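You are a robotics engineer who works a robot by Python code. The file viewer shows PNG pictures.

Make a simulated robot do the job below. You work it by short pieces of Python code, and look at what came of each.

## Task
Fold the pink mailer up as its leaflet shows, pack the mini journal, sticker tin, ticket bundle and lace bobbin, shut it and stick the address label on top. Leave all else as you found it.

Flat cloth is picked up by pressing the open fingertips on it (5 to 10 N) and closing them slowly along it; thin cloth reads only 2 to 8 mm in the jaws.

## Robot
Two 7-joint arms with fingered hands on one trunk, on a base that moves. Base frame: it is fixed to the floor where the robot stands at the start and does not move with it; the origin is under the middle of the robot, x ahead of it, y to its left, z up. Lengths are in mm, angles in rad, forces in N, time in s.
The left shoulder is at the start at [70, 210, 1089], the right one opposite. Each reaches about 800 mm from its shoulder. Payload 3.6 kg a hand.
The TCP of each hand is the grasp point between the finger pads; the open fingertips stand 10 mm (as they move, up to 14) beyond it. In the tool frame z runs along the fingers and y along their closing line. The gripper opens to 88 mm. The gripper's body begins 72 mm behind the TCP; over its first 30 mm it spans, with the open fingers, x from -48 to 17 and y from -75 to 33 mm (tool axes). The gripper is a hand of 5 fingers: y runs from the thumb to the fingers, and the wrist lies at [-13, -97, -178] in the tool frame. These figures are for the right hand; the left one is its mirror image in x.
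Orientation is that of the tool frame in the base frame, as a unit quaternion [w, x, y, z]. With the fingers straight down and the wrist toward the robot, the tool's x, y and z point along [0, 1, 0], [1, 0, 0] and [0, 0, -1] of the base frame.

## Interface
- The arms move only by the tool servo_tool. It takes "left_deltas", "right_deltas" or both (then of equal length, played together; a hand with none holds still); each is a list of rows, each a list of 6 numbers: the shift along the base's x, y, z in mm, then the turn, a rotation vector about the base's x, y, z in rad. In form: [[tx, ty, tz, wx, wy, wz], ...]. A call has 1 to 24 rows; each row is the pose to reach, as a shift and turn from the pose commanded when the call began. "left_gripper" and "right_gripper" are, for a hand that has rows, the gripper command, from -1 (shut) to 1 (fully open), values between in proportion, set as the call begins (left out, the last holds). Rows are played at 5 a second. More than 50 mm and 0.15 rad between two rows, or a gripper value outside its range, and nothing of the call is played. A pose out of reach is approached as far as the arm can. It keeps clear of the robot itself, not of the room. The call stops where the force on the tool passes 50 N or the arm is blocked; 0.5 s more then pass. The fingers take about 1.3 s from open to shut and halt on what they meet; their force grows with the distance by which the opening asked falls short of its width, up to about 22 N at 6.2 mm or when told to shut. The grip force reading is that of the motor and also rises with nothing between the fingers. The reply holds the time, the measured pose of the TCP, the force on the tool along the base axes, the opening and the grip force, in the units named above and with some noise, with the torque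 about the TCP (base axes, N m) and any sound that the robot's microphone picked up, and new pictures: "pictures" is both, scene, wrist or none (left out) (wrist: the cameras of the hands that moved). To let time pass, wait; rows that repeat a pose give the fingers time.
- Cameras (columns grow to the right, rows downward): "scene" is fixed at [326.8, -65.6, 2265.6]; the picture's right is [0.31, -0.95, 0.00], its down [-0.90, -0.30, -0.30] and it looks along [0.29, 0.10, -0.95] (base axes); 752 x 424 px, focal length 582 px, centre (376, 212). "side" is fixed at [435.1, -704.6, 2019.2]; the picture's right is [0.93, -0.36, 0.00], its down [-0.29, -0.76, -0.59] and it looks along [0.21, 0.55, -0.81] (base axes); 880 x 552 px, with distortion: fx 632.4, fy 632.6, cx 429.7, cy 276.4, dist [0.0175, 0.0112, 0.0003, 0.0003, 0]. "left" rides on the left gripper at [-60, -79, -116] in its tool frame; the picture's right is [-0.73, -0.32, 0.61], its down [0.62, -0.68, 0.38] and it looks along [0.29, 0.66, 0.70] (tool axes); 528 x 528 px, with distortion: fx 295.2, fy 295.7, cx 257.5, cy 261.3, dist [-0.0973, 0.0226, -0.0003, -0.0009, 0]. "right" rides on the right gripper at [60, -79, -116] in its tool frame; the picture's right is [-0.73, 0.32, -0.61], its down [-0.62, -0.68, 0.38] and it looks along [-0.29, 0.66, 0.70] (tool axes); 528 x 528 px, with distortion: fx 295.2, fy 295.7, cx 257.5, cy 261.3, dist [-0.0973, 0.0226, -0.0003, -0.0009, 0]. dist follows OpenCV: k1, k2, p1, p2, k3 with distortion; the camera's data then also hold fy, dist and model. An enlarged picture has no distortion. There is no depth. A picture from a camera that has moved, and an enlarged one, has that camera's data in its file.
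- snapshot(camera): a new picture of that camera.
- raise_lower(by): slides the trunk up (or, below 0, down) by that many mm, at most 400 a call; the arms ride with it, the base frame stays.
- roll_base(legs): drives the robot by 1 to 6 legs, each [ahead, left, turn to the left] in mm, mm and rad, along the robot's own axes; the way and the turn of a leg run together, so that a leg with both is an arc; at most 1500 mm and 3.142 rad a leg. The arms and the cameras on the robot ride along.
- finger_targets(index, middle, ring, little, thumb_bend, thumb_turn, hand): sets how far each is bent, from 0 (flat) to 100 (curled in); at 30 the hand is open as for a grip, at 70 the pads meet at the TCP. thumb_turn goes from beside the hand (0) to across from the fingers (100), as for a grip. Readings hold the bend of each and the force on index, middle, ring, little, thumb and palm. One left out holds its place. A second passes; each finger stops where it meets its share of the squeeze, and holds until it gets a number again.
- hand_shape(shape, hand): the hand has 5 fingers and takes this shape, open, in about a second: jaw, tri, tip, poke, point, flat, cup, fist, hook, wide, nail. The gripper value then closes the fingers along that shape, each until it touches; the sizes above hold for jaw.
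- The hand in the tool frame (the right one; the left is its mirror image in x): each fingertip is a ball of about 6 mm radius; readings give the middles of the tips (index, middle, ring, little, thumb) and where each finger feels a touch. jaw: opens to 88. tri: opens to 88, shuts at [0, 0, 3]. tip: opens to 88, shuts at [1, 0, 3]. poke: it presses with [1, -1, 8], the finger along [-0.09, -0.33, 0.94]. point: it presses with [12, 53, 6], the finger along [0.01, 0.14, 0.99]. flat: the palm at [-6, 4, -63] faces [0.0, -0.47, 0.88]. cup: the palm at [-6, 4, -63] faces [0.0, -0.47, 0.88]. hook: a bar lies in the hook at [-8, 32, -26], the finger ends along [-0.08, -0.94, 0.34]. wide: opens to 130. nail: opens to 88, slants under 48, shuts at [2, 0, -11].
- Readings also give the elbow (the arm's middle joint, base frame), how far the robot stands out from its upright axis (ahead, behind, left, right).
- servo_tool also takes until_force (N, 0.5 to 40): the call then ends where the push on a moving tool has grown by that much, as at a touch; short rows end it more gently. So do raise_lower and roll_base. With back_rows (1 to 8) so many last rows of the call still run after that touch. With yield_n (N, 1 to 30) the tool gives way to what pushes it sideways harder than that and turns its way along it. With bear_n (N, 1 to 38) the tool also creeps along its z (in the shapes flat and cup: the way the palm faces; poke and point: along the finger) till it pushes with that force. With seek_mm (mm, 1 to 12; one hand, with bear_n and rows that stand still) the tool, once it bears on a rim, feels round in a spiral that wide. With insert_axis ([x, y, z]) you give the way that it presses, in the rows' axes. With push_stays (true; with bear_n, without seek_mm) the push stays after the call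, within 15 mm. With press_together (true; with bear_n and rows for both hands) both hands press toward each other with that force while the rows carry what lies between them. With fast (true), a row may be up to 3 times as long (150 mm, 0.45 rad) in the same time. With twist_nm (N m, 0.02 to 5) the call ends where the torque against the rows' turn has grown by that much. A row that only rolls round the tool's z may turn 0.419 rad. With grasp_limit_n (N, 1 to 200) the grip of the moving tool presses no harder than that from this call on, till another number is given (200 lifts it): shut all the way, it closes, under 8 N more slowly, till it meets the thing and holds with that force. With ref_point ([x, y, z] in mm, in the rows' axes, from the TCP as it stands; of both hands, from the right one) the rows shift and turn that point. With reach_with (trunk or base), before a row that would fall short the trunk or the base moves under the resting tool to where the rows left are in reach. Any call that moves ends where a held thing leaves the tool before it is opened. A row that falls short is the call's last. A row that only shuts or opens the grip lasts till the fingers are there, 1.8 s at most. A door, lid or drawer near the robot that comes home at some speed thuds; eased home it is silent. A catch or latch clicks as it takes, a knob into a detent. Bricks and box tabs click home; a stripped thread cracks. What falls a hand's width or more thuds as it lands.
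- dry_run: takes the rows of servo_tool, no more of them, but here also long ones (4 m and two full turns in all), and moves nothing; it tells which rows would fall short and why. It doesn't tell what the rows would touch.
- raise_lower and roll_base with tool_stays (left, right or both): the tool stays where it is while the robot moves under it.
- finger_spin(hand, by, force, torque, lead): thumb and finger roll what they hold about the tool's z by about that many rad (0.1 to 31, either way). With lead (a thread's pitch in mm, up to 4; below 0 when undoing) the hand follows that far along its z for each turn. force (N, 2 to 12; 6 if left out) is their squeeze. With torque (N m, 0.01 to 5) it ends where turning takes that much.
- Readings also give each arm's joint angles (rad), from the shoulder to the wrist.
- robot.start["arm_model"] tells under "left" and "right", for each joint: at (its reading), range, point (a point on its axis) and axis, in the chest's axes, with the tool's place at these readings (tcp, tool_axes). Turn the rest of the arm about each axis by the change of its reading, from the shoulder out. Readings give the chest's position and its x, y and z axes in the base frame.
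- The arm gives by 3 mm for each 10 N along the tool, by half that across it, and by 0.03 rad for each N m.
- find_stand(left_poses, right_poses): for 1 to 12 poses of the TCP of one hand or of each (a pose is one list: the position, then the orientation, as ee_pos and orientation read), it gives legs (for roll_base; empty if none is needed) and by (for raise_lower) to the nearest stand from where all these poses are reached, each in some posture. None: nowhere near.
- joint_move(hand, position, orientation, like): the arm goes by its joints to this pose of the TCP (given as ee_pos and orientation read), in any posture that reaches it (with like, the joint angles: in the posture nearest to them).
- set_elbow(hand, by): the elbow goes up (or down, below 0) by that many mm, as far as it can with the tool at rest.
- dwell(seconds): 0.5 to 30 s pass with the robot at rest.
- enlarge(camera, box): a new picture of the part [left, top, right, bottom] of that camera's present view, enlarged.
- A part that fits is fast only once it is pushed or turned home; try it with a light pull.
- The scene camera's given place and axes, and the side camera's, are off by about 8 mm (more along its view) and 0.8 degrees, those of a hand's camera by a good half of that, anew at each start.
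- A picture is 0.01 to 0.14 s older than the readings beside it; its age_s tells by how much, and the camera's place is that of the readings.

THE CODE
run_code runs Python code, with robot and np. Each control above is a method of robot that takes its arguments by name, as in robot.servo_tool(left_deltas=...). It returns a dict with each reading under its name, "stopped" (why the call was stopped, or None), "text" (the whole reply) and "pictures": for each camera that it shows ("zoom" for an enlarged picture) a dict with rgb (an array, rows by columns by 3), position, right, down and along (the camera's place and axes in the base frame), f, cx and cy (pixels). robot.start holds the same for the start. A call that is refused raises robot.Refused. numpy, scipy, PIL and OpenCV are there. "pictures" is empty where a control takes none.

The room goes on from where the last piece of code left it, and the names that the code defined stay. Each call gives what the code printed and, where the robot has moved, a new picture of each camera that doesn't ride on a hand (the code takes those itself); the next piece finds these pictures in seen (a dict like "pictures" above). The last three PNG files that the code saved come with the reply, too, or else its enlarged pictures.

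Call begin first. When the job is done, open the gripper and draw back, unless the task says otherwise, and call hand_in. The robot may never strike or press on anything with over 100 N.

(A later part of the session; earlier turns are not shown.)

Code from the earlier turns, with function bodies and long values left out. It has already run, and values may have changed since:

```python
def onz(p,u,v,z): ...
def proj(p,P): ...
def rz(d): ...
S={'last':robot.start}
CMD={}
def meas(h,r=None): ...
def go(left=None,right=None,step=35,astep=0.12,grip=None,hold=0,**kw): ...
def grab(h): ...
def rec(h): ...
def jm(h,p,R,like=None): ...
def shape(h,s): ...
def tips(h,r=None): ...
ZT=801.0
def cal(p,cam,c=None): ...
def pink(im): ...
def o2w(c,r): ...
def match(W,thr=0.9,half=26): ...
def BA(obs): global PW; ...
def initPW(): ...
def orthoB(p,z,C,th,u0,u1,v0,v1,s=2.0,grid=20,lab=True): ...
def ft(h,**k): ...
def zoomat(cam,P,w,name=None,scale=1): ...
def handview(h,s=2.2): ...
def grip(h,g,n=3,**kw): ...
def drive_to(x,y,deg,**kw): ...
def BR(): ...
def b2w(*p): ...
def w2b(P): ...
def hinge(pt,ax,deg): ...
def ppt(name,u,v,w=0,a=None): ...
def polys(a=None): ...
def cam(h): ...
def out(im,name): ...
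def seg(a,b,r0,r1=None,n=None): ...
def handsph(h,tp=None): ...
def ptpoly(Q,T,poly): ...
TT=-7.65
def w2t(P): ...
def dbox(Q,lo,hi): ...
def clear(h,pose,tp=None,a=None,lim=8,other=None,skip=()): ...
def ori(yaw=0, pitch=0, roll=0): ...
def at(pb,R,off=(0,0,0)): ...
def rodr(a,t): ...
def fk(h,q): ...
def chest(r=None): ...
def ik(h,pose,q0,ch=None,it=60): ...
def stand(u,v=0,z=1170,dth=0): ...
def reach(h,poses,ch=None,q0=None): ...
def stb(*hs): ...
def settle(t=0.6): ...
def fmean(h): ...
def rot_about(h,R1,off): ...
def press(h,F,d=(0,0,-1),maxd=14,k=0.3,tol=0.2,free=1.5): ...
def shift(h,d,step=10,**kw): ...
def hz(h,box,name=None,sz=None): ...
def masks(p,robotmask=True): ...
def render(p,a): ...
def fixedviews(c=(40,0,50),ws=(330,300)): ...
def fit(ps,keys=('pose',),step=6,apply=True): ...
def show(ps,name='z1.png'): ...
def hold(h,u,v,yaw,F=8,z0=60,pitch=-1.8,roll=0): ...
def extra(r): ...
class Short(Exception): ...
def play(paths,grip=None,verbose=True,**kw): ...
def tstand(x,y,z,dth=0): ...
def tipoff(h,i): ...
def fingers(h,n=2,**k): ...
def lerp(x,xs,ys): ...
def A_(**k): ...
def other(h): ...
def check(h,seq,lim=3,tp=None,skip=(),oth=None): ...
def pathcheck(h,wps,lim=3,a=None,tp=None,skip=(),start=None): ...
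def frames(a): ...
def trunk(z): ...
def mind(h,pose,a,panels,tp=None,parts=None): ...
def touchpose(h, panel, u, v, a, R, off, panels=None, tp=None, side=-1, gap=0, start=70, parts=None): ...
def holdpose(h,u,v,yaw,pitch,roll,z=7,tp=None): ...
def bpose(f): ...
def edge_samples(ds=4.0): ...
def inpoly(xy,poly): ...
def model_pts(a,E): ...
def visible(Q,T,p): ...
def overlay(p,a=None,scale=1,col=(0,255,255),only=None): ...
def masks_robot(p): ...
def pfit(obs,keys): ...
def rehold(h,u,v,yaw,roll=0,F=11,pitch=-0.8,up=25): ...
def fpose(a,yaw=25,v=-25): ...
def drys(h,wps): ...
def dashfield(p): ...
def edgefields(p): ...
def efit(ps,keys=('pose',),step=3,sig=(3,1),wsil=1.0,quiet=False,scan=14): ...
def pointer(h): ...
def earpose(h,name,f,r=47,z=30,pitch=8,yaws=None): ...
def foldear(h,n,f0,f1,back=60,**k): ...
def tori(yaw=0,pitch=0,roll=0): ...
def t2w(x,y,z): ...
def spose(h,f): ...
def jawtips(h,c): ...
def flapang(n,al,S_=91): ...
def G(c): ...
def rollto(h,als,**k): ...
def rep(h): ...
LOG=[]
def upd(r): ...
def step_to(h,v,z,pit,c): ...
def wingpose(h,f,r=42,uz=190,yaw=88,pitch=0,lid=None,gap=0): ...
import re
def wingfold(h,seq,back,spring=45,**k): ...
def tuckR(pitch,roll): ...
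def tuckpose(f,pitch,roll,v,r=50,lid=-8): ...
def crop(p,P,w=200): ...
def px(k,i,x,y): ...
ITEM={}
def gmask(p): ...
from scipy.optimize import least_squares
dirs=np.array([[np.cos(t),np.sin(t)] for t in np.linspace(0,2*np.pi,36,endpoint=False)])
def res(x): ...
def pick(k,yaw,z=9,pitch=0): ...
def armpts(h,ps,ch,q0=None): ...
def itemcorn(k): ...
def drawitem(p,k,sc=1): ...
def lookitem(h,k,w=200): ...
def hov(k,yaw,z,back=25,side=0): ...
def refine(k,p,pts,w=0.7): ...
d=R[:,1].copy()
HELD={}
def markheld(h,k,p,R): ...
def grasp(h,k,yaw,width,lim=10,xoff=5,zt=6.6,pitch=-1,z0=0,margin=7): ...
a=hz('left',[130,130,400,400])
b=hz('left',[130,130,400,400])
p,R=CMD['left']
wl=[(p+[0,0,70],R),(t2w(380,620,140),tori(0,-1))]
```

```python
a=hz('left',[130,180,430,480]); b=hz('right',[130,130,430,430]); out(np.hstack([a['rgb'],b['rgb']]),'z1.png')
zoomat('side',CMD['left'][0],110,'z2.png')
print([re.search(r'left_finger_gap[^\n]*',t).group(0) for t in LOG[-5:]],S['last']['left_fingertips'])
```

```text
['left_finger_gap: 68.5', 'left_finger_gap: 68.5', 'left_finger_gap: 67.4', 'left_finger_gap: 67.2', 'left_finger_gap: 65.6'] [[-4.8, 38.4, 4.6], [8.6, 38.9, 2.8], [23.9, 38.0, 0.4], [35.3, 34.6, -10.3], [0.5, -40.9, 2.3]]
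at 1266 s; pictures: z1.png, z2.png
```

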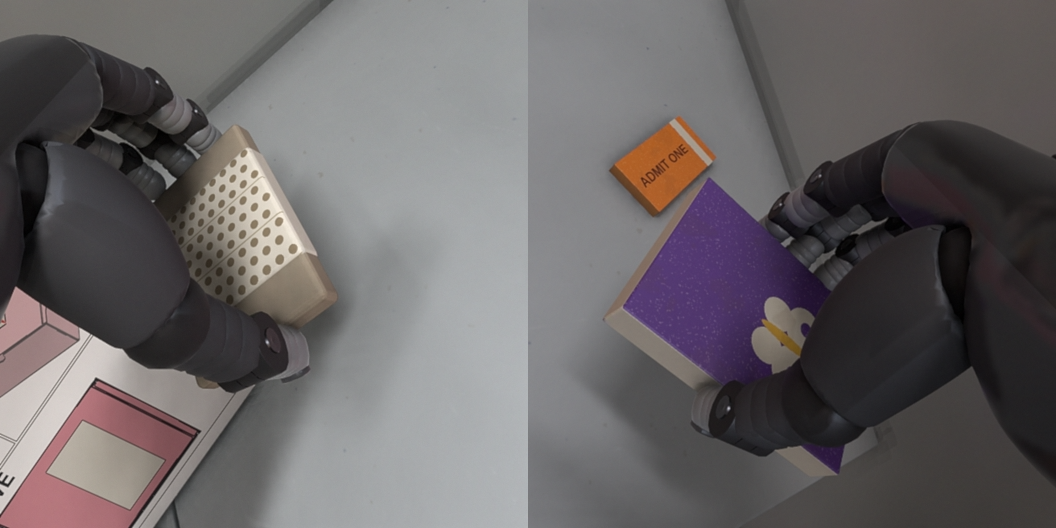

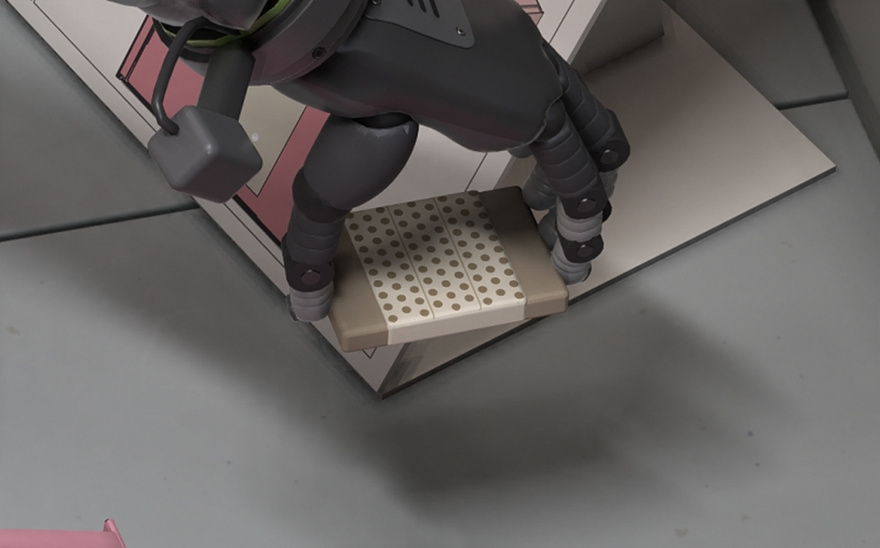

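```python
g=[]
for i in range(3):
    r=settle(0.7); tp=np.array(r['left_fingertips']); g.append((r['left_finger_gap'],round(tp[0,1]-tp[4,1],1)))
print(g)
assert g[-1][0]>63.5
p=t2w(-380,372,0); drive_to(p[0],p[1],TT); print(w2t(chest()[0]),[np.round(w2t(CMD[h][0])) for h in CMD]); rep('left'); rep('right')
V=fixedviews((30,0,80),(300,280)); efit(V,('pose','Lid'),scan=5)
a=hz('left',[130,180,430,480]); b=hz('right',[130,130,430,430]); out(np.hstack([a['rgb'],b['rgb']]),'z1.png')
Z1=zoomat('side',CMD['right'][0],146,'z2.png'); Z2=zoomat('scene',CMD['right'][0],125,'z3.png'); ZR=b
```

```text
[(67.4, np.float64(76.8)), (68.1, np.float64(76.3)), (65.8, np.float64(77.2))]
None [127.8, 72.3, -0.137] [618.0, 267.0, 548.0, 535.0]
[-379.066  369.527  300.1  ] [array([176., 656., 140.]), array([175., 125., 133.])]
l t1270 tcp [ 43.8 268.1 140.2] err [0. 0. 0.] 0.0° F [-0.   0.6 -0.1] ff [4.2, 2.8, 1.9, 0.1, 8.9, 0.0] idx [ 81.2 260.6 138. ] mid [ 83.  272.7 138.6] thb [  4.7 272.1 137. ]
    gap 65.7 grip 10.0
r t1270 tcp [ -13.1 -260.4  132.8] err [0. 0. 0.] 0.0° F [-0.6 -0.8 -0.3] ff [0.6, 7.4, 1.7, 0.1, 9.7, 0.0] idx [  12.3 -233.8  129. ] mid [  18.6 -245.8  130.5] thb [ -38.2 -280.2  129.8]
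    gap 56.8 grip 12.2
efit -400 table xy [159.1 385.3] th-TT 6.5 {'Lid': -10.5}
at 1271 s; pictures: scene, side, z1.png, z2.png, z3.png
```

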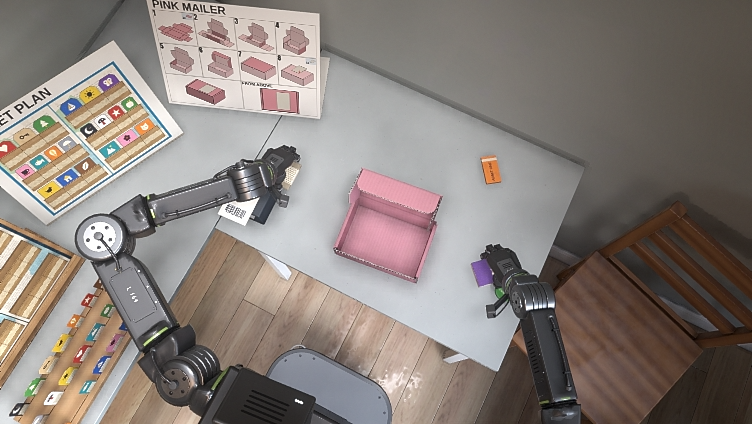

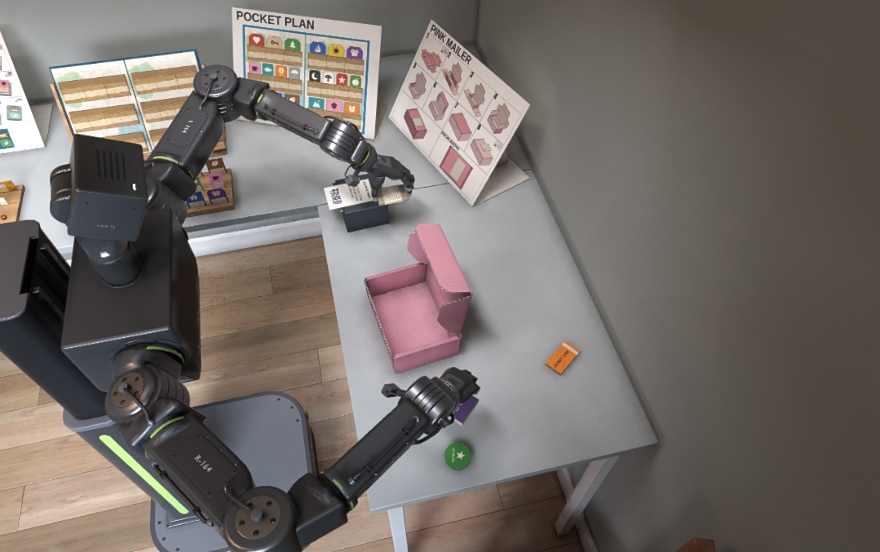

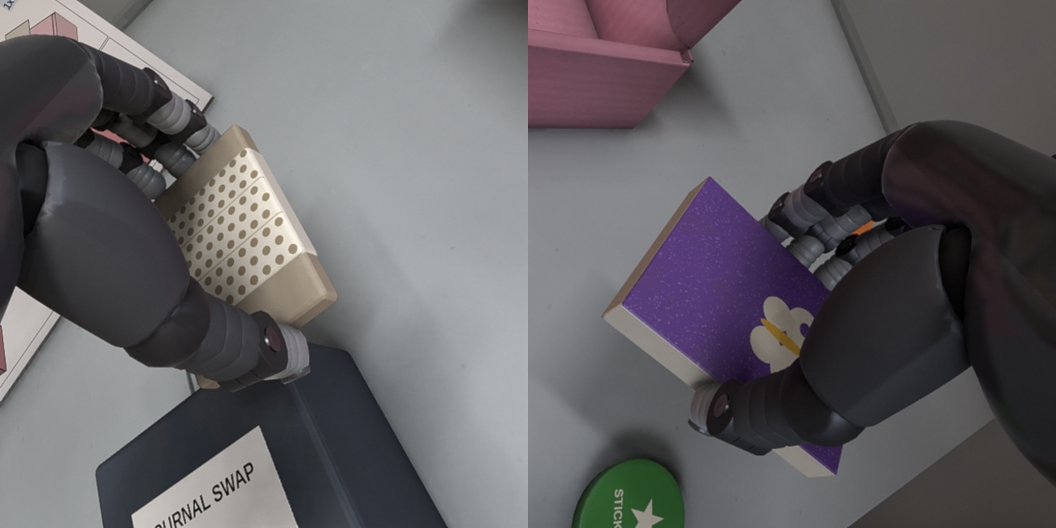

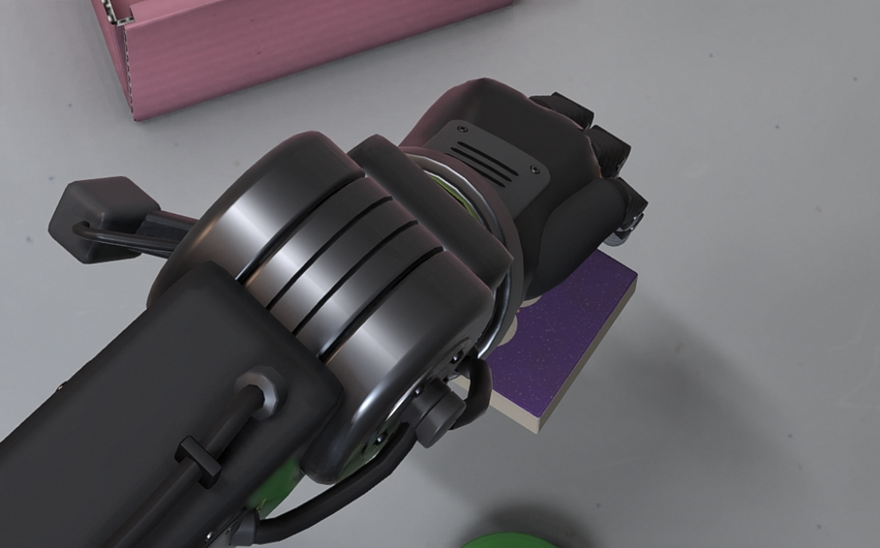

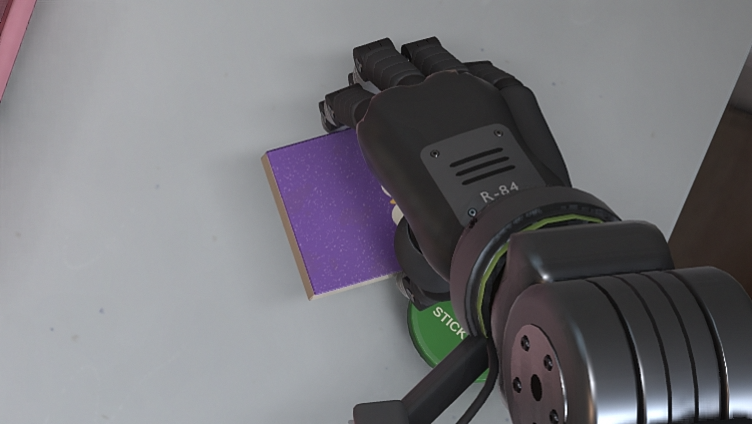

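```python
p,R=meas('right')
Q=np.array([(onz(ZR,u,v,p[2]+3)-p)@R for u,v in ((182,177),(95,303),(309,474))]); print(np.round(Q,1),np.linalg.norm(Q[0]-Q[1]),np.linalg.norm(Q[2]-Q[1]))
cj=(Q[0]+Q[2])/2; e=Q[1]-Q[2]; print('centre',np.round(cj,1),'skew',np.degrees(np.arctan2(e[1],e[0])))
def place_path(h,off,u,v,zt,yaw=0,uf=-15,zc=98,vd=None):
    R=ori(yaw,-1); o=np.array([off[0],off[1],0.]); vd=v if vd is None else vd
    return [at((-125,vd,zc+10),R,o),at((uf,vd,zc),R,o),at((u,vd,max(55,zt+20)),R,o),at((u,v,zt+12),R,o),at((u,v,zt),R,o)]
wp=place_path('right',cj,3,40,11.6,yaw=0,uf=0)
pre=at((-125,-150,125),ori(15,-1))
print(pathcheck('right',[pre]+wp,lim=12),drys('right',[pre]+wp))
print(clear('right',wp[-1],tp=jawtips('right',43),lim=12))
```

```text
[[ 34.7  36.   -2.5]
 [ 36.8 -20.6  -3.5]
 [-47.3 -24.3  -3.3]] 56.6543419683499 84.15997878007403
centre [-6.3  5.9 -2.9] skew 2.4936099530741376
{'index-base': 0.2, 'index-table': 1.7, 'middle-base': 1.7, 'middle-table': 3.2, 'ring-base': 4.9, 'thumb-base': 0.6, 'thumb-table': 2.1, 'ring-table': 6.4} every row is in reach
{'index-base': 2.2, 'index-table': 3.7, 'middle-base': 1.5, 'middle-table': 3.0, 'ring-base': 4.5, 'ring-table': 6.0, 'thumb-base': 1.1, 'thumb-table': 2.6}
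at 1271 s; pictures: scene, side
```

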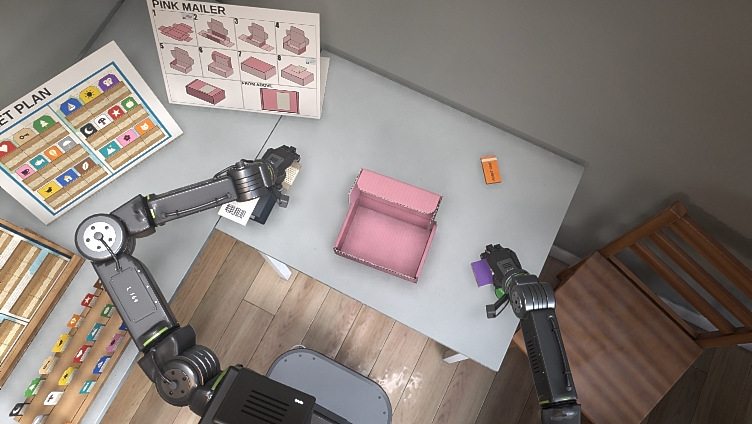

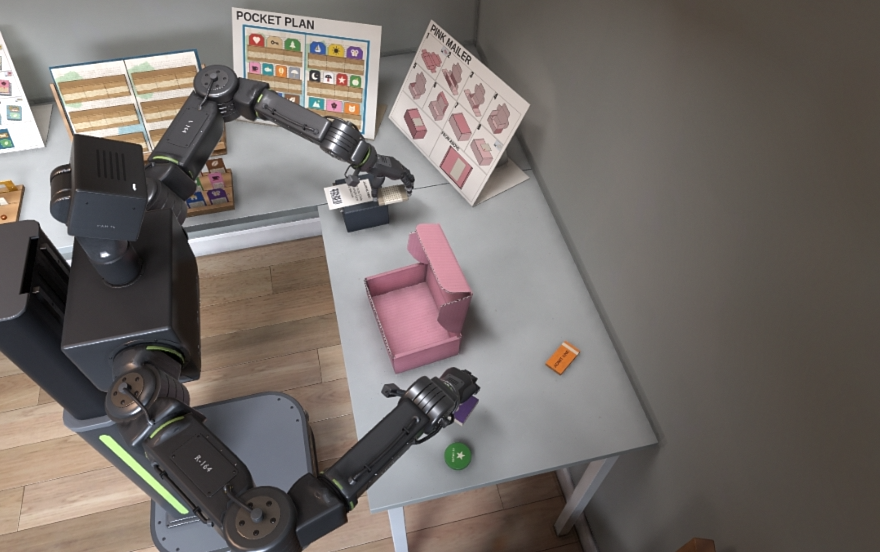

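```python
def setdown(h,wp,zt,copen,pre=None,maxextra=2.5):
    go(**{h:([pre] if pre else [])+wp[:2]},step=25); go(**{h:wp[2:4]},step=12); settle()
    f0=np.mean([np.array(settle(0.5)[h+'_force'])[2] for _ in range(2)]); e=np.mean([meas(h,settle(0.5))[0]-CMD[h][0] for _ in range(2)],0)
    p,R=wp[4]; p=p-[0,0,e[2]]+[0,0,1.5]; go(**{h:(p,R)},step=3)
    for i in range(int((maxextra+1.5)/1.0)+1):
        r=settle(0.6); f=fmean(h)[2]-f0; print('  z %.1f f %.1f'%(w2b(meas(h)[0])[2],f))
        if f>0.7: break
        p=p-[0,0,1.0]; go(**{h:(p,R)})
    grip(h,G(copen),n=5,grasp_limit_n=200); settle(); rep(h)
    go(**{h:[(p+[0,0,25],R)]},step=6); go(**{h:[wp[2],wp[1],wp[0]]},step=20)
wp=place_path('right',cj,3,40,12.0,yaw=2.5,uf=0)
setdown('right',wp,12,42,pre=pre)
HR=cam('right'); V=fixedviews((0,0,30),(200,180)); efit(V,('pose',),scan=5); out(V[0]['rgb'],'z1.png'); out(HR['rgb'],'z2.png')
```

```text
z 12.4 f 0.9
r t1285 tcp [-0.4 46.6 12.6] err [ 2.7  0.5 -0.8] 0.4° F [-0.1 -0.2  0.2] ff [0.0, 0.0, 0.0, 0.0, 0.1, 0.1] idx [41.  54.   9.1] mid [41.8 39.5 10.1] thb [-42.8  43.9   9.2]
    gap 73.6 grip 0.1
efit 2070 table xy [159.1 385.1] th-TT 6.2 {}
at 1289 s; pictures: scene, side, z1.png, z2.png
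```

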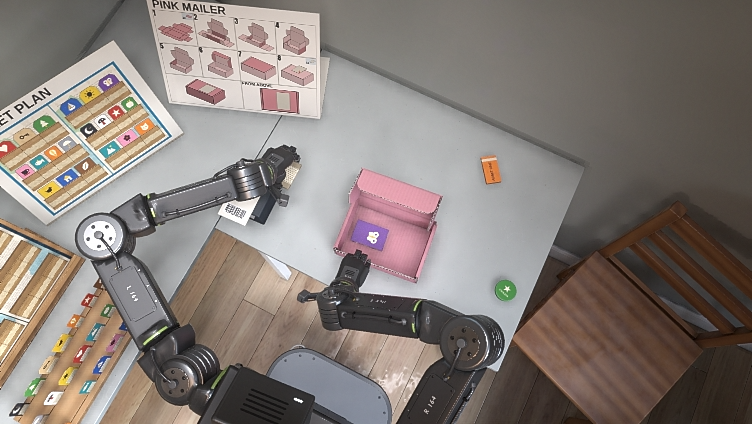

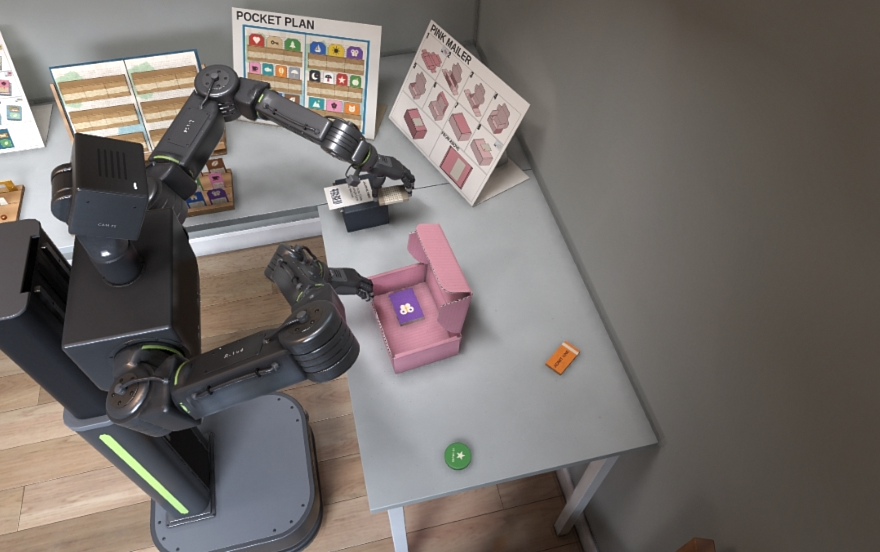

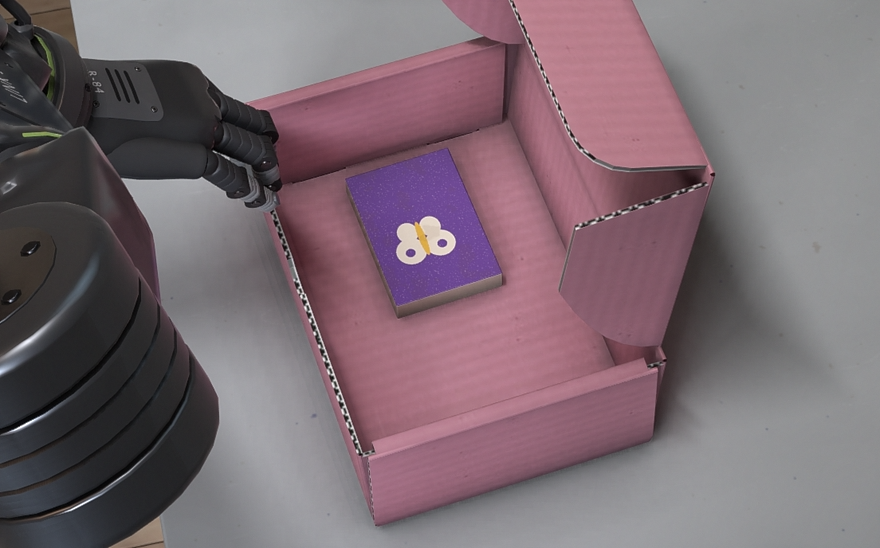

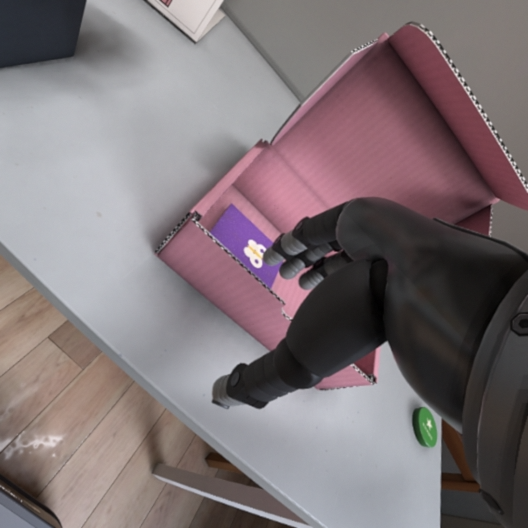

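```python
J=np.array([w2b(onz(V[0],u,v,ZT+14.5)) for u,v in ((346,179),(449,148),(502,273),(395,306))]); print(np.round(J,1),J.mean(0)); JC=J.mean(0)
h1=hov('tin',20,90,0,-20)
wp=[at((-125,-150,120),ori(15,-1)),h1]; print(pathcheck('right',wp,lim=15),drys('right',wp))
go(right=wp); shape('right','tri'); settle()
zt=lookitem('right','tin',160); zs=zoomat('side',t2w(185,61,8),146)
def fit_tin(views,x0):
    hulls=[gmask(p) for p in views]
    def res(x):
        t=np.linspace(0,2*np.pi,90); C=np.array([t2w(x[0]+x[2]*np.cos(a),x[1]+x[2]*np.sin(a),zz) for a in t for zz in (1.5,x0[3]-1.5)])
        return np.concatenate([(proj(p,C)@dirs.T).max(0)-(hl@dirs.T).max(0) for p,hl in zip(views,hulls)])
    f=least_squares(res,x0[:3],loss='soft_l1'); return f.x,np.abs(f.fun).max()
print(fit_tin([zt],[185,61,26.5,11.5])); out(drawitem(zt,'tin'),'z1.png')
```

```text
[[-25.8  84.5  14.5]
 [ 32.1  85.6  14.5]
 [ 33.1   1.5  14.5]
 [-25.4   0.6  14.5]] [ 3.48  43.059 14.5  ]
{} every row is in reach
(array([184.962,  61.046,  26.698]), np.float64(5.198357658094437))
at 1294 s; pictures: scene, side, z1.png
```

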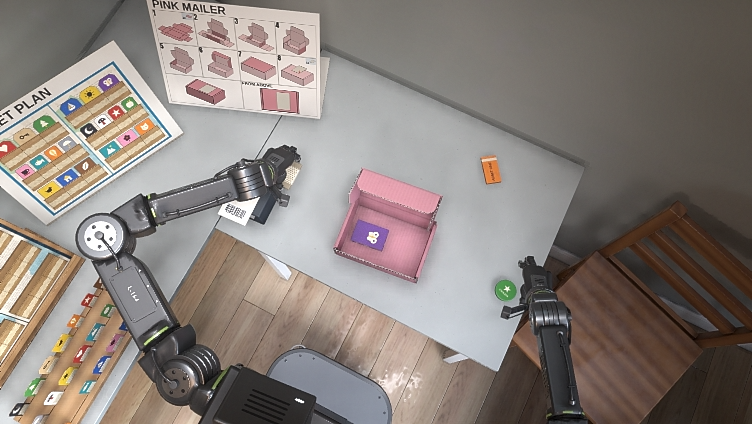

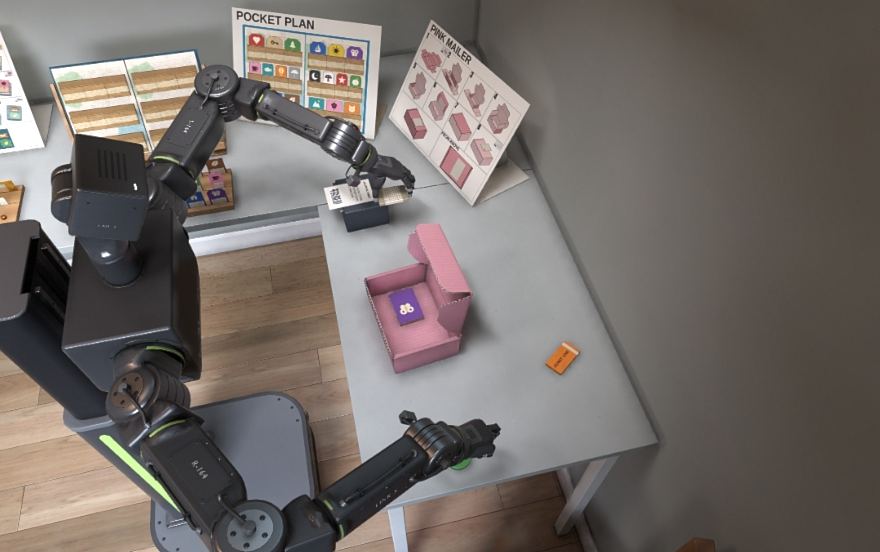

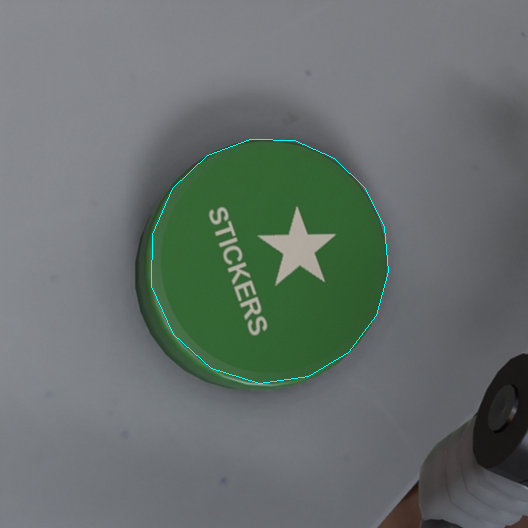

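```python
grasp('right','tin',20,53,lim=9,xoff=1.3,zt=7.0,margin=8)
PZ=w2t(meas('right')[0])[2]
a=hz('right',[130,130,430,430])
p,R=CMD['right']; go(right=(p+[0,0,30],R),step=7); settle(); rep('right')
b=hz('right',[130,130,430,430]); out(np.hstack([a['rgb'],b['rgb']]),'z1.png'); print(HELD['tin'][0],PZ)
```

```text
tips [[6.8, 40.8, 2.7], [-6.6, 40.6, 3.5], [-21.0, -6.2, -47.4], [-31.2, -7.1, -51.9], [-0.1, -41.5, 2.2]]
[0.5 0.1 0.5]
err [2.4 0.2 0.5]
r t1304 tcp [  -8.3 -323.4    7.8] err [ 3.5  0.  -1.7] 0.2° F [0.2 0.5 1.5] ff [0.0, 0.0, 0.0, 0.0, 1.3, 0.0] idx [  29.7 -306.9    5.8] mid [  32.8 -320.     4.9] thb [ -48.4 -333.3    4. ]
   tips(table) [[221.8, 83.2, 5.8], [226.2, 70.5, 4.9], [187.2, 40.7, 53.7], [189.2, 30.6, 59.5], [147.0, 48.5, 4.0]]
r t1307 tcp [  -9.5 -323.3    9.4] err [ 2.3  0.1 -0.1] 0.2° F [-0.9 -0.4  2.9] ff [3.6, 4.0, 0.0, 0.1, 10.0, 0.0] idx [  15.2 -308.8    6.6] mid [  17.9 -323.4    7.1] thb [ -41.1 -331.4    5.5]
    gap 46.8 grip 9.2
   tips(table) [[207.6, 79.7, 6.6], [211.8, 65.5, 7.1], [187.3, 41.7, 63.8], [190.0, 31.9, 67.8], [154.1, 51.1, 5.5]]
r t1309 tcp [  -9.4 -324.1   38.8] err [ 2.3 -0.7 -0.7] 0.3° F [ 0.3  0.1 -0.4] ff [4.2, 4.1, 0.0, 0.0, 8.5, 0.1] idx [  15.2 -309.6   36.1] mid [  19.5 -323.7   36.3] thb [ -41.  -332.2   34.7]
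    gap 46.9 grip 8.8
[-1.225 -0.41   9.392] 9.399999999999977
at 1309 s; pictures: scene, side, z1.png
```

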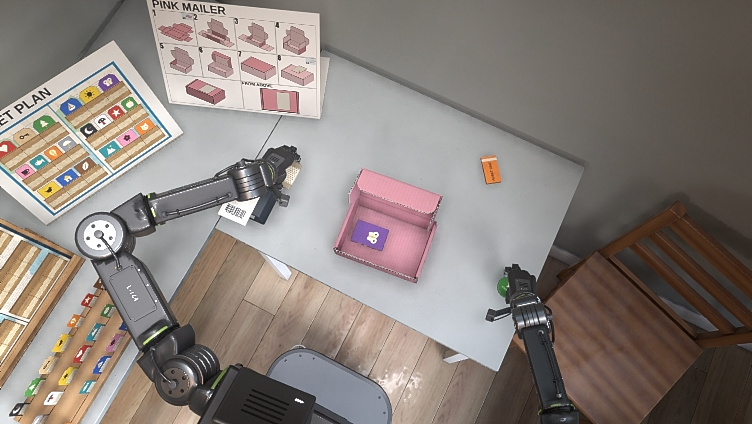

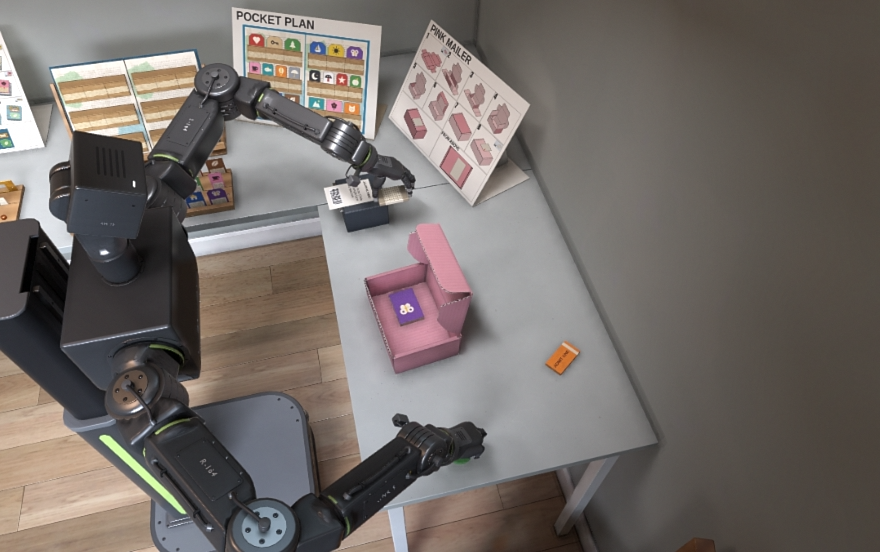

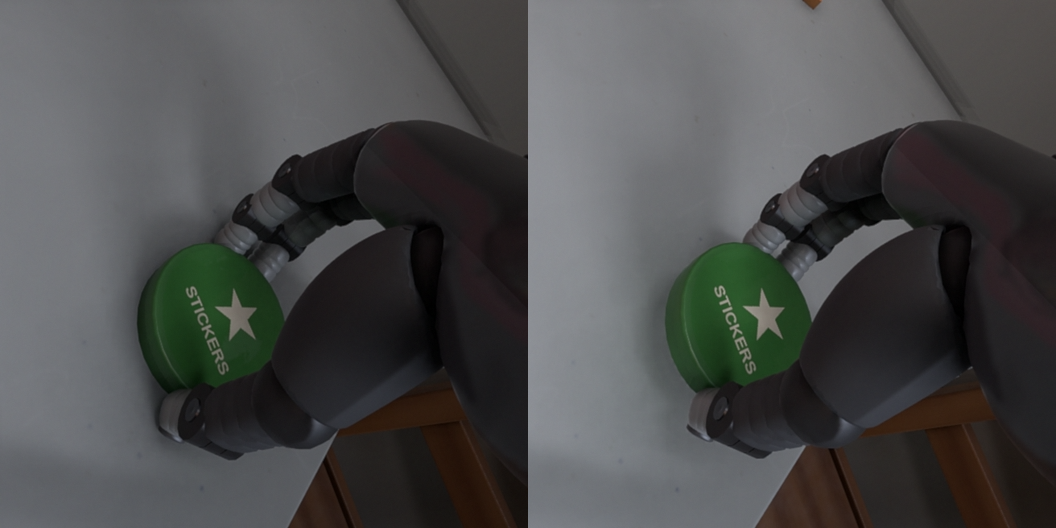

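```python
tp=np.array(S['last']['right_fingertips']); off=[tp[4,0]*.5+tp[:2,0].mean()*.5,(tp[4,1]+tp[:2,1].mean())/2]; print(off)
p,R=CMD['right']; go(right=(p+[0,0,80],R),step=20)
wp=place_path('right',off,JC[0]-1,JC[1]-1,23.8,yaw=3,uf=0)
pre=at((-125,-150,120),ori(15,-1))
print(pathcheck('right',[pre]+wp,lim=12),drys('right',[pre]+wp))
setdown('right',wp,23.8,39,pre=pre)
V=fixedviews((0,0,30),(200,180)); out(V[0]['rgb'],'z1.png')
```

```text
[np.float64(0.225), np.float64(-2.4750000000000014)]
{} every row is in reach
  z 27.8 f 0.6
  z 25.4 f 0.7
  z 26.0 f 2.5
r t1328 tcp [ 7.8 40.8 24.3] err [ 2.9 -1.2 -1.3] 0.2° F [-0.2 -0.2  0. ] ff [0.1, 0.0, 0.0, 0.1, 0.0, 0.0] idx [46.8 50.2 21.8] mid [45.9 35.9 22. ] thb [-31.7  38.9  22.4]
    gap 64.3 grip 0.0
at 1332 s; pictures: scene, side, z1.png
```

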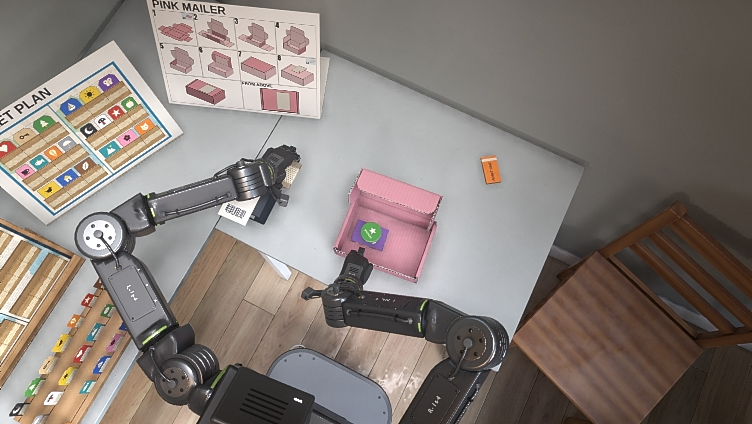

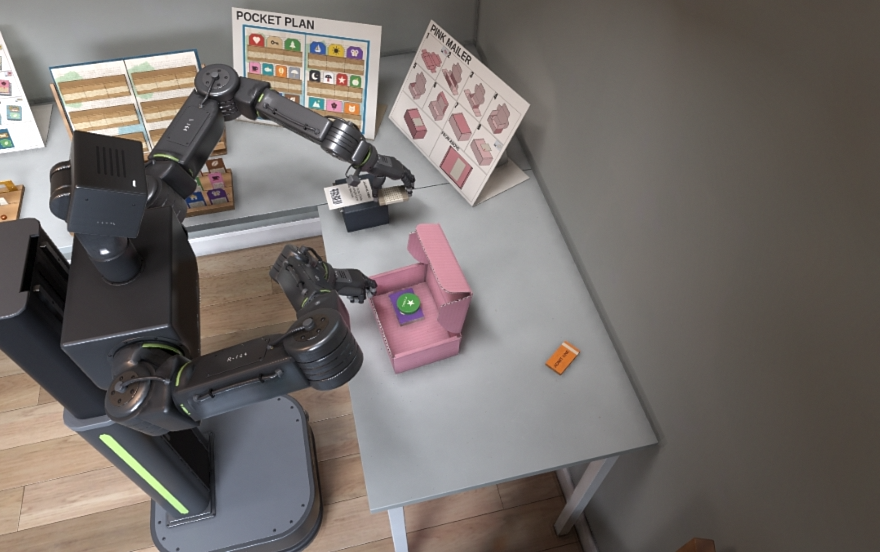

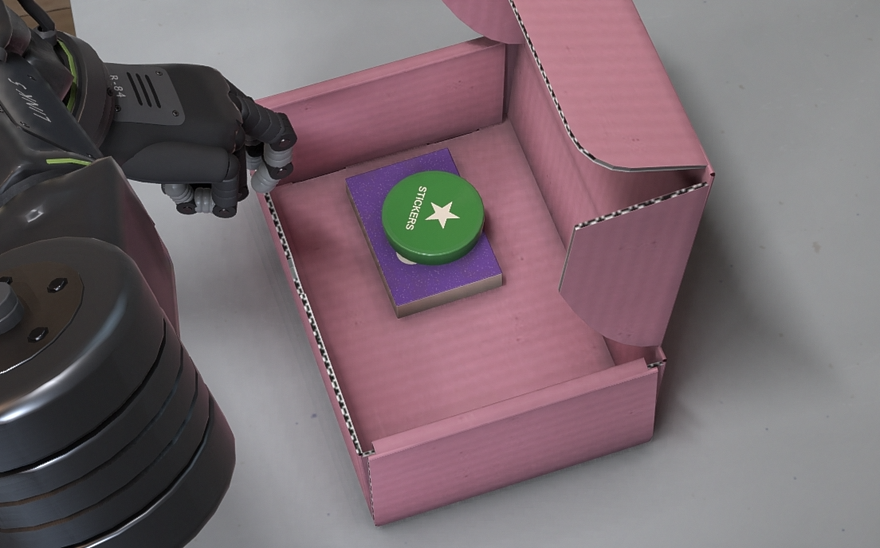

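```python
wp=[at((-125,-150,120),ori(15,-1)),(t2w(190,160,130),tori(35,-1))]; print(pathcheck('right',wp,lim=15),drys('right',wp))
go(right=wp)
p=t2w(-215,345,0); drive_to(p[0],p[1],TT); print(w2t(chest()[0]),[np.round(w2t(CMD[h][0])) for h in CMD]); rep('left')
h1=hov('ticket',35.2,90,0,-20); print(pathcheck('right',[h1],lim=15),drys('right',[h1,pick('ticket',35.2,8,-1)]))
go(right=h1); grip('right',1,n=3); settle()
zt=lookitem('right','ticket',200); out(drawitem(zt,'ticket'),'z1.png')
```

```text
{} every row is in reach
None [295.2, 26.6, -0.14] [634.0, 267.0, 548.0, 517.0]
[-207.917  345.295  302.9  ] [array([347., 632., 139.]), array([363., 134., 129.])]
l t1337 tcp [213.9 225.2 139.3] err [0. 0. 0.] 0.0° F [ 1.  -0.1 -0.4] ff [4.1, 3.1, 0.9, 0.1, 8.5, 0.0] idx [251.3 215.6 136.5] mid [253.4 230.4 135.5] thb [175.1 228.3 136. ]
    gap 66.7 grip 9.8
{} every row is in reach
at 1344 s; pictures: scene, side, z1.png
```

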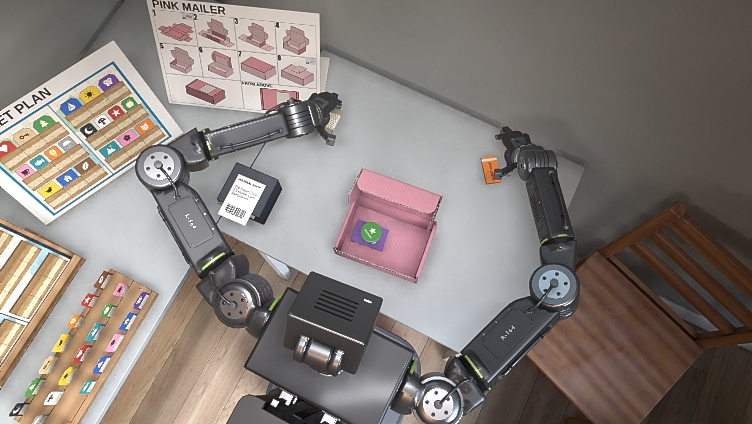

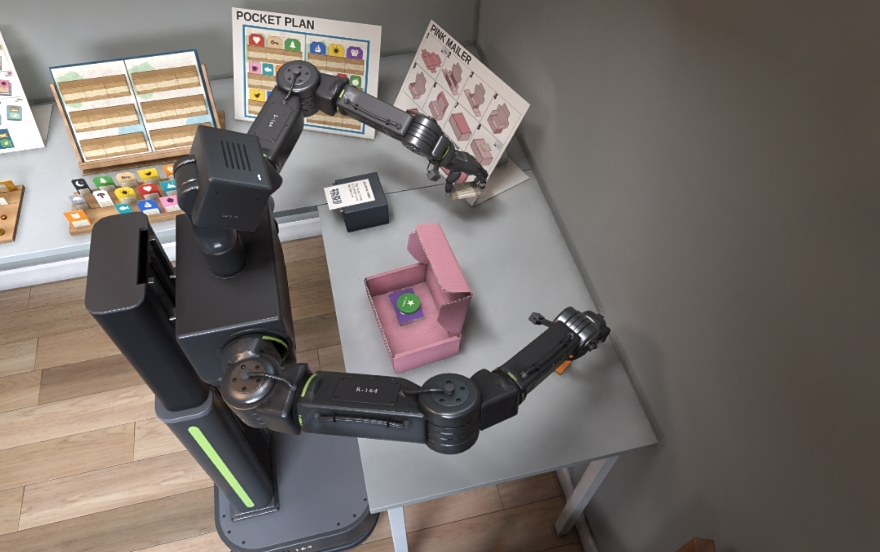

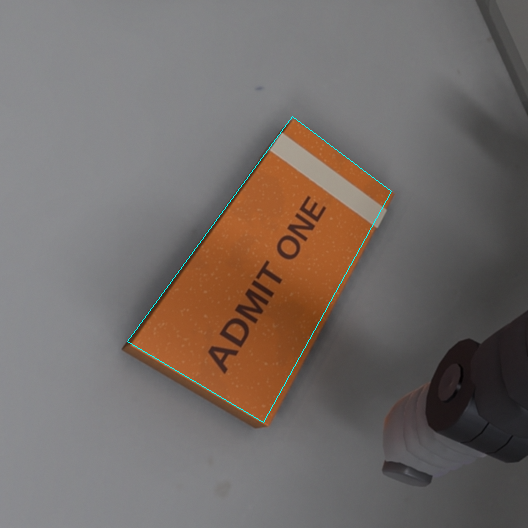

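```python
refine('ticket',zt,[(294,119),(393,191),(270,423),(133,343)])
grasp('right','ticket',35.2,75,lim=8,xoff=0.5,zt=6.3,margin=8)
PZ=w2t(meas('right')[0])[2]
a=hz('right',[130,180,430,480])
p,R=CMD['right']; go(right=(p+[0,0,25],R),step=6); settle(); rep('right')
b=hz('right',[130,180,430,480]); out(np.hstack([a['rgb'],b['rgb']]),'z1.png'); print(HELD['ticket'][0],PZ)
```

```text
ticket [465.3 222.    8. ] was [464.4 222.8   8.9] sides [74.3 39.  74.8 39.7] [  35.5  -53.6 -144.   125.8]
tips [[8.1, 49.4, 2.2], [-6.6, 50.2, 3.2], [-20.7, -6.4, -46.8], [-30.5, -7.2, -52.0], [1.3, -49.3, 0.9]]
[0.3 0.6 0.1]
err [ 0.1  2.3 -0.9]
r t1352 tcp [ 285.9 -195.6    9.1] err [-0.1  1.3 -0.4] 0.2° F [ 0.1  0.2 -0.3] ff [0.0, 0.0, 0.0, 0.0, 0.0, 0.1] idx [ 326.5 -163.7    7.5] mid [ 333.  -176.8    6.8] thb [ 242.2 -218.5    7.3]
   tips(table) [[501.4, 257.6, 7.5], [509.2, 245.2, 6.8], [470.6, 200.4, 55.7], [475.5, 191.9, 60.9], [423.5, 194.0, 7.3]]
r t1354 tcp [ 285.9 -195.6    9. ] err [-0.1  1.3 -0.5] 0.2° F [-0.2  0.1 -0.4] ff [4.7, 3.3, 0.0, 0.1, 8.2, 0.0] idx [ 320.2 -169.     7.2] mid [ 327.3 -180.4    6.3] thb [ 251.9 -214.7    5.7]
    gap 69.5 grip 8.0
   tips(table) [[495.7, 251.7, 7.2], [504.0, 241.0, 6.3], [471.5, 200.6, 62.7], [476.8, 192.1, 66.7], [432.7, 198.8, 5.7]]
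r t1357 tcp [ 284.8 -196.9   34.9] err [-1.2 -0.1  0.4] 0.2° F [-0.1  0.  -0.2] ff [4.8, 3.5, 0.0, 0.0, 8.1, 0.1] idx [ 319.1 -170.3   33.1] mid [ 326.3 -181.8   32.2] thb [ 250.8 -216.    31.6]
    gap 69.5 grip 7.7
[0.291 0.743 9.015] 9.0
at 1357 s; pictures: scene, side, z1.png
```

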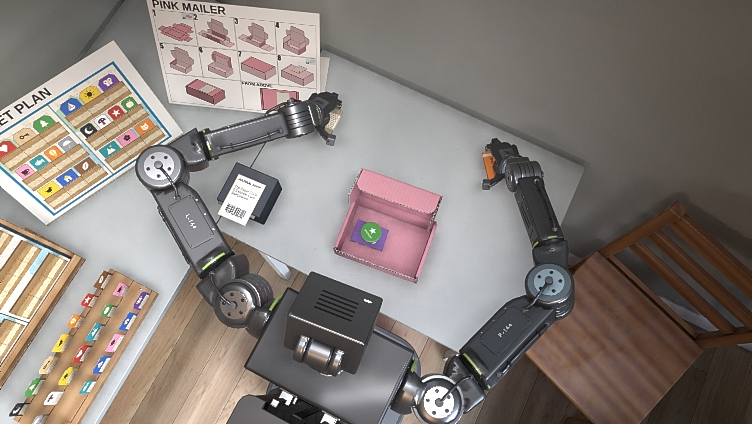

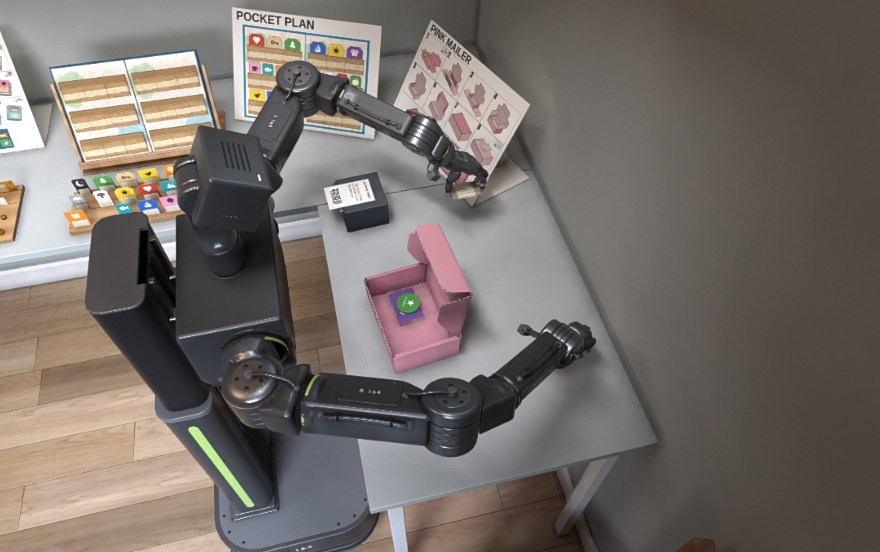

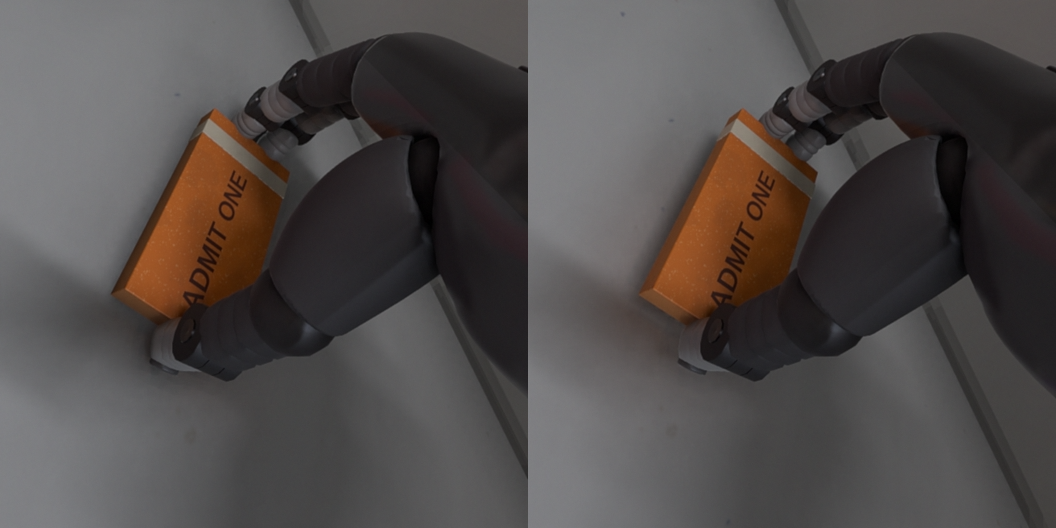

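```python
p,R=CMD['right']; go(right=[(p+[0,0,60],R),(t2w(360,140,125),tori(30,-1))],step=20)
p=t2w(-380,362,0); drive_to(p[0],p[1],TT); print(w2t(chest()[0]),[np.round(w2t(CMD[h][0])) for h in CMD]); rep('left'); rep('right')
V=fixedviews((30,0,80),(300,280)); efit(V,('pose','Lid'),scan=5)
wp=place_path('right',[0.3,0],0,-42,11.3,yaw=0,uf=-4,vd=-25)
wp[3]=at((0,-42,30),wp[3][1])
pre=at((-125,-150,120),ori(15,-1))
print(pathcheck('right',[pre]+wp,lim=12),drys('right',[pre]+wp))
tp=np.array(S['last']['right_fingertips']); tp[:2,1]=50; tp[4,1]=-50
print(pathcheck('right',wp[::-1],lim=12,tp=tp,start=wp[-1]))
```

```text
None [130.3, 66.0, -0.133] [633.0, 267.0, 548.0, 514.0]
[-378.138  360.369  306.2  ] [array([178., 647., 138.]), array([191., 158., 125.])]
l t1361 tcp [ 46.7 258.7 138.5] err [0. 0. 0.] 0.0° F [-0.3  0.7  0.1] ff [4.8, 3.5, 0.6, 0.0, 8.3, 0.1] idx [ 84.3 250.2 135.2] mid [ 86.6 263.4 136.8] thb [  8.3 262.7 134.3]
    gap 65.8 grip 10.5
r t1361 tcp [   7.2 -229.   124.6] err [0. 0. 0.] 0.0° F [ 0.3 -0.2  0.1] ff [4.7, 3.7, 0.0, 0.1, 8.3, 0.0] idx [  43.7 -205.5  122.7] mid [  49.8 -217.6  121.8] thb [ -29.9 -245.1  122. ]
    gap 67.7 grip 7.8
efit 698 table xy [160.5 386. ] th-TT 6.5 {'Lid': -9.5}
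{'index-base': 1.9, 'middle-base': 1.1, 'middle-table': 2.6, 'thumb-base': 0.9, 'thumb-table': 2.4, 'index-table': 3.4} every row is in reach
{'index-base': 2.1, 'index-table': 3.6, 'middle-base': 1.2, 'middle-Bk': 9.9, 'middle-table': 2.7, 'thumb-base': 0.7, 'thumb-table': 2.2, 'middle-Lid': 10.9}
at 1361 s; pictures: scene, side, 1488_zoom.png, 1489_zoom.png
```

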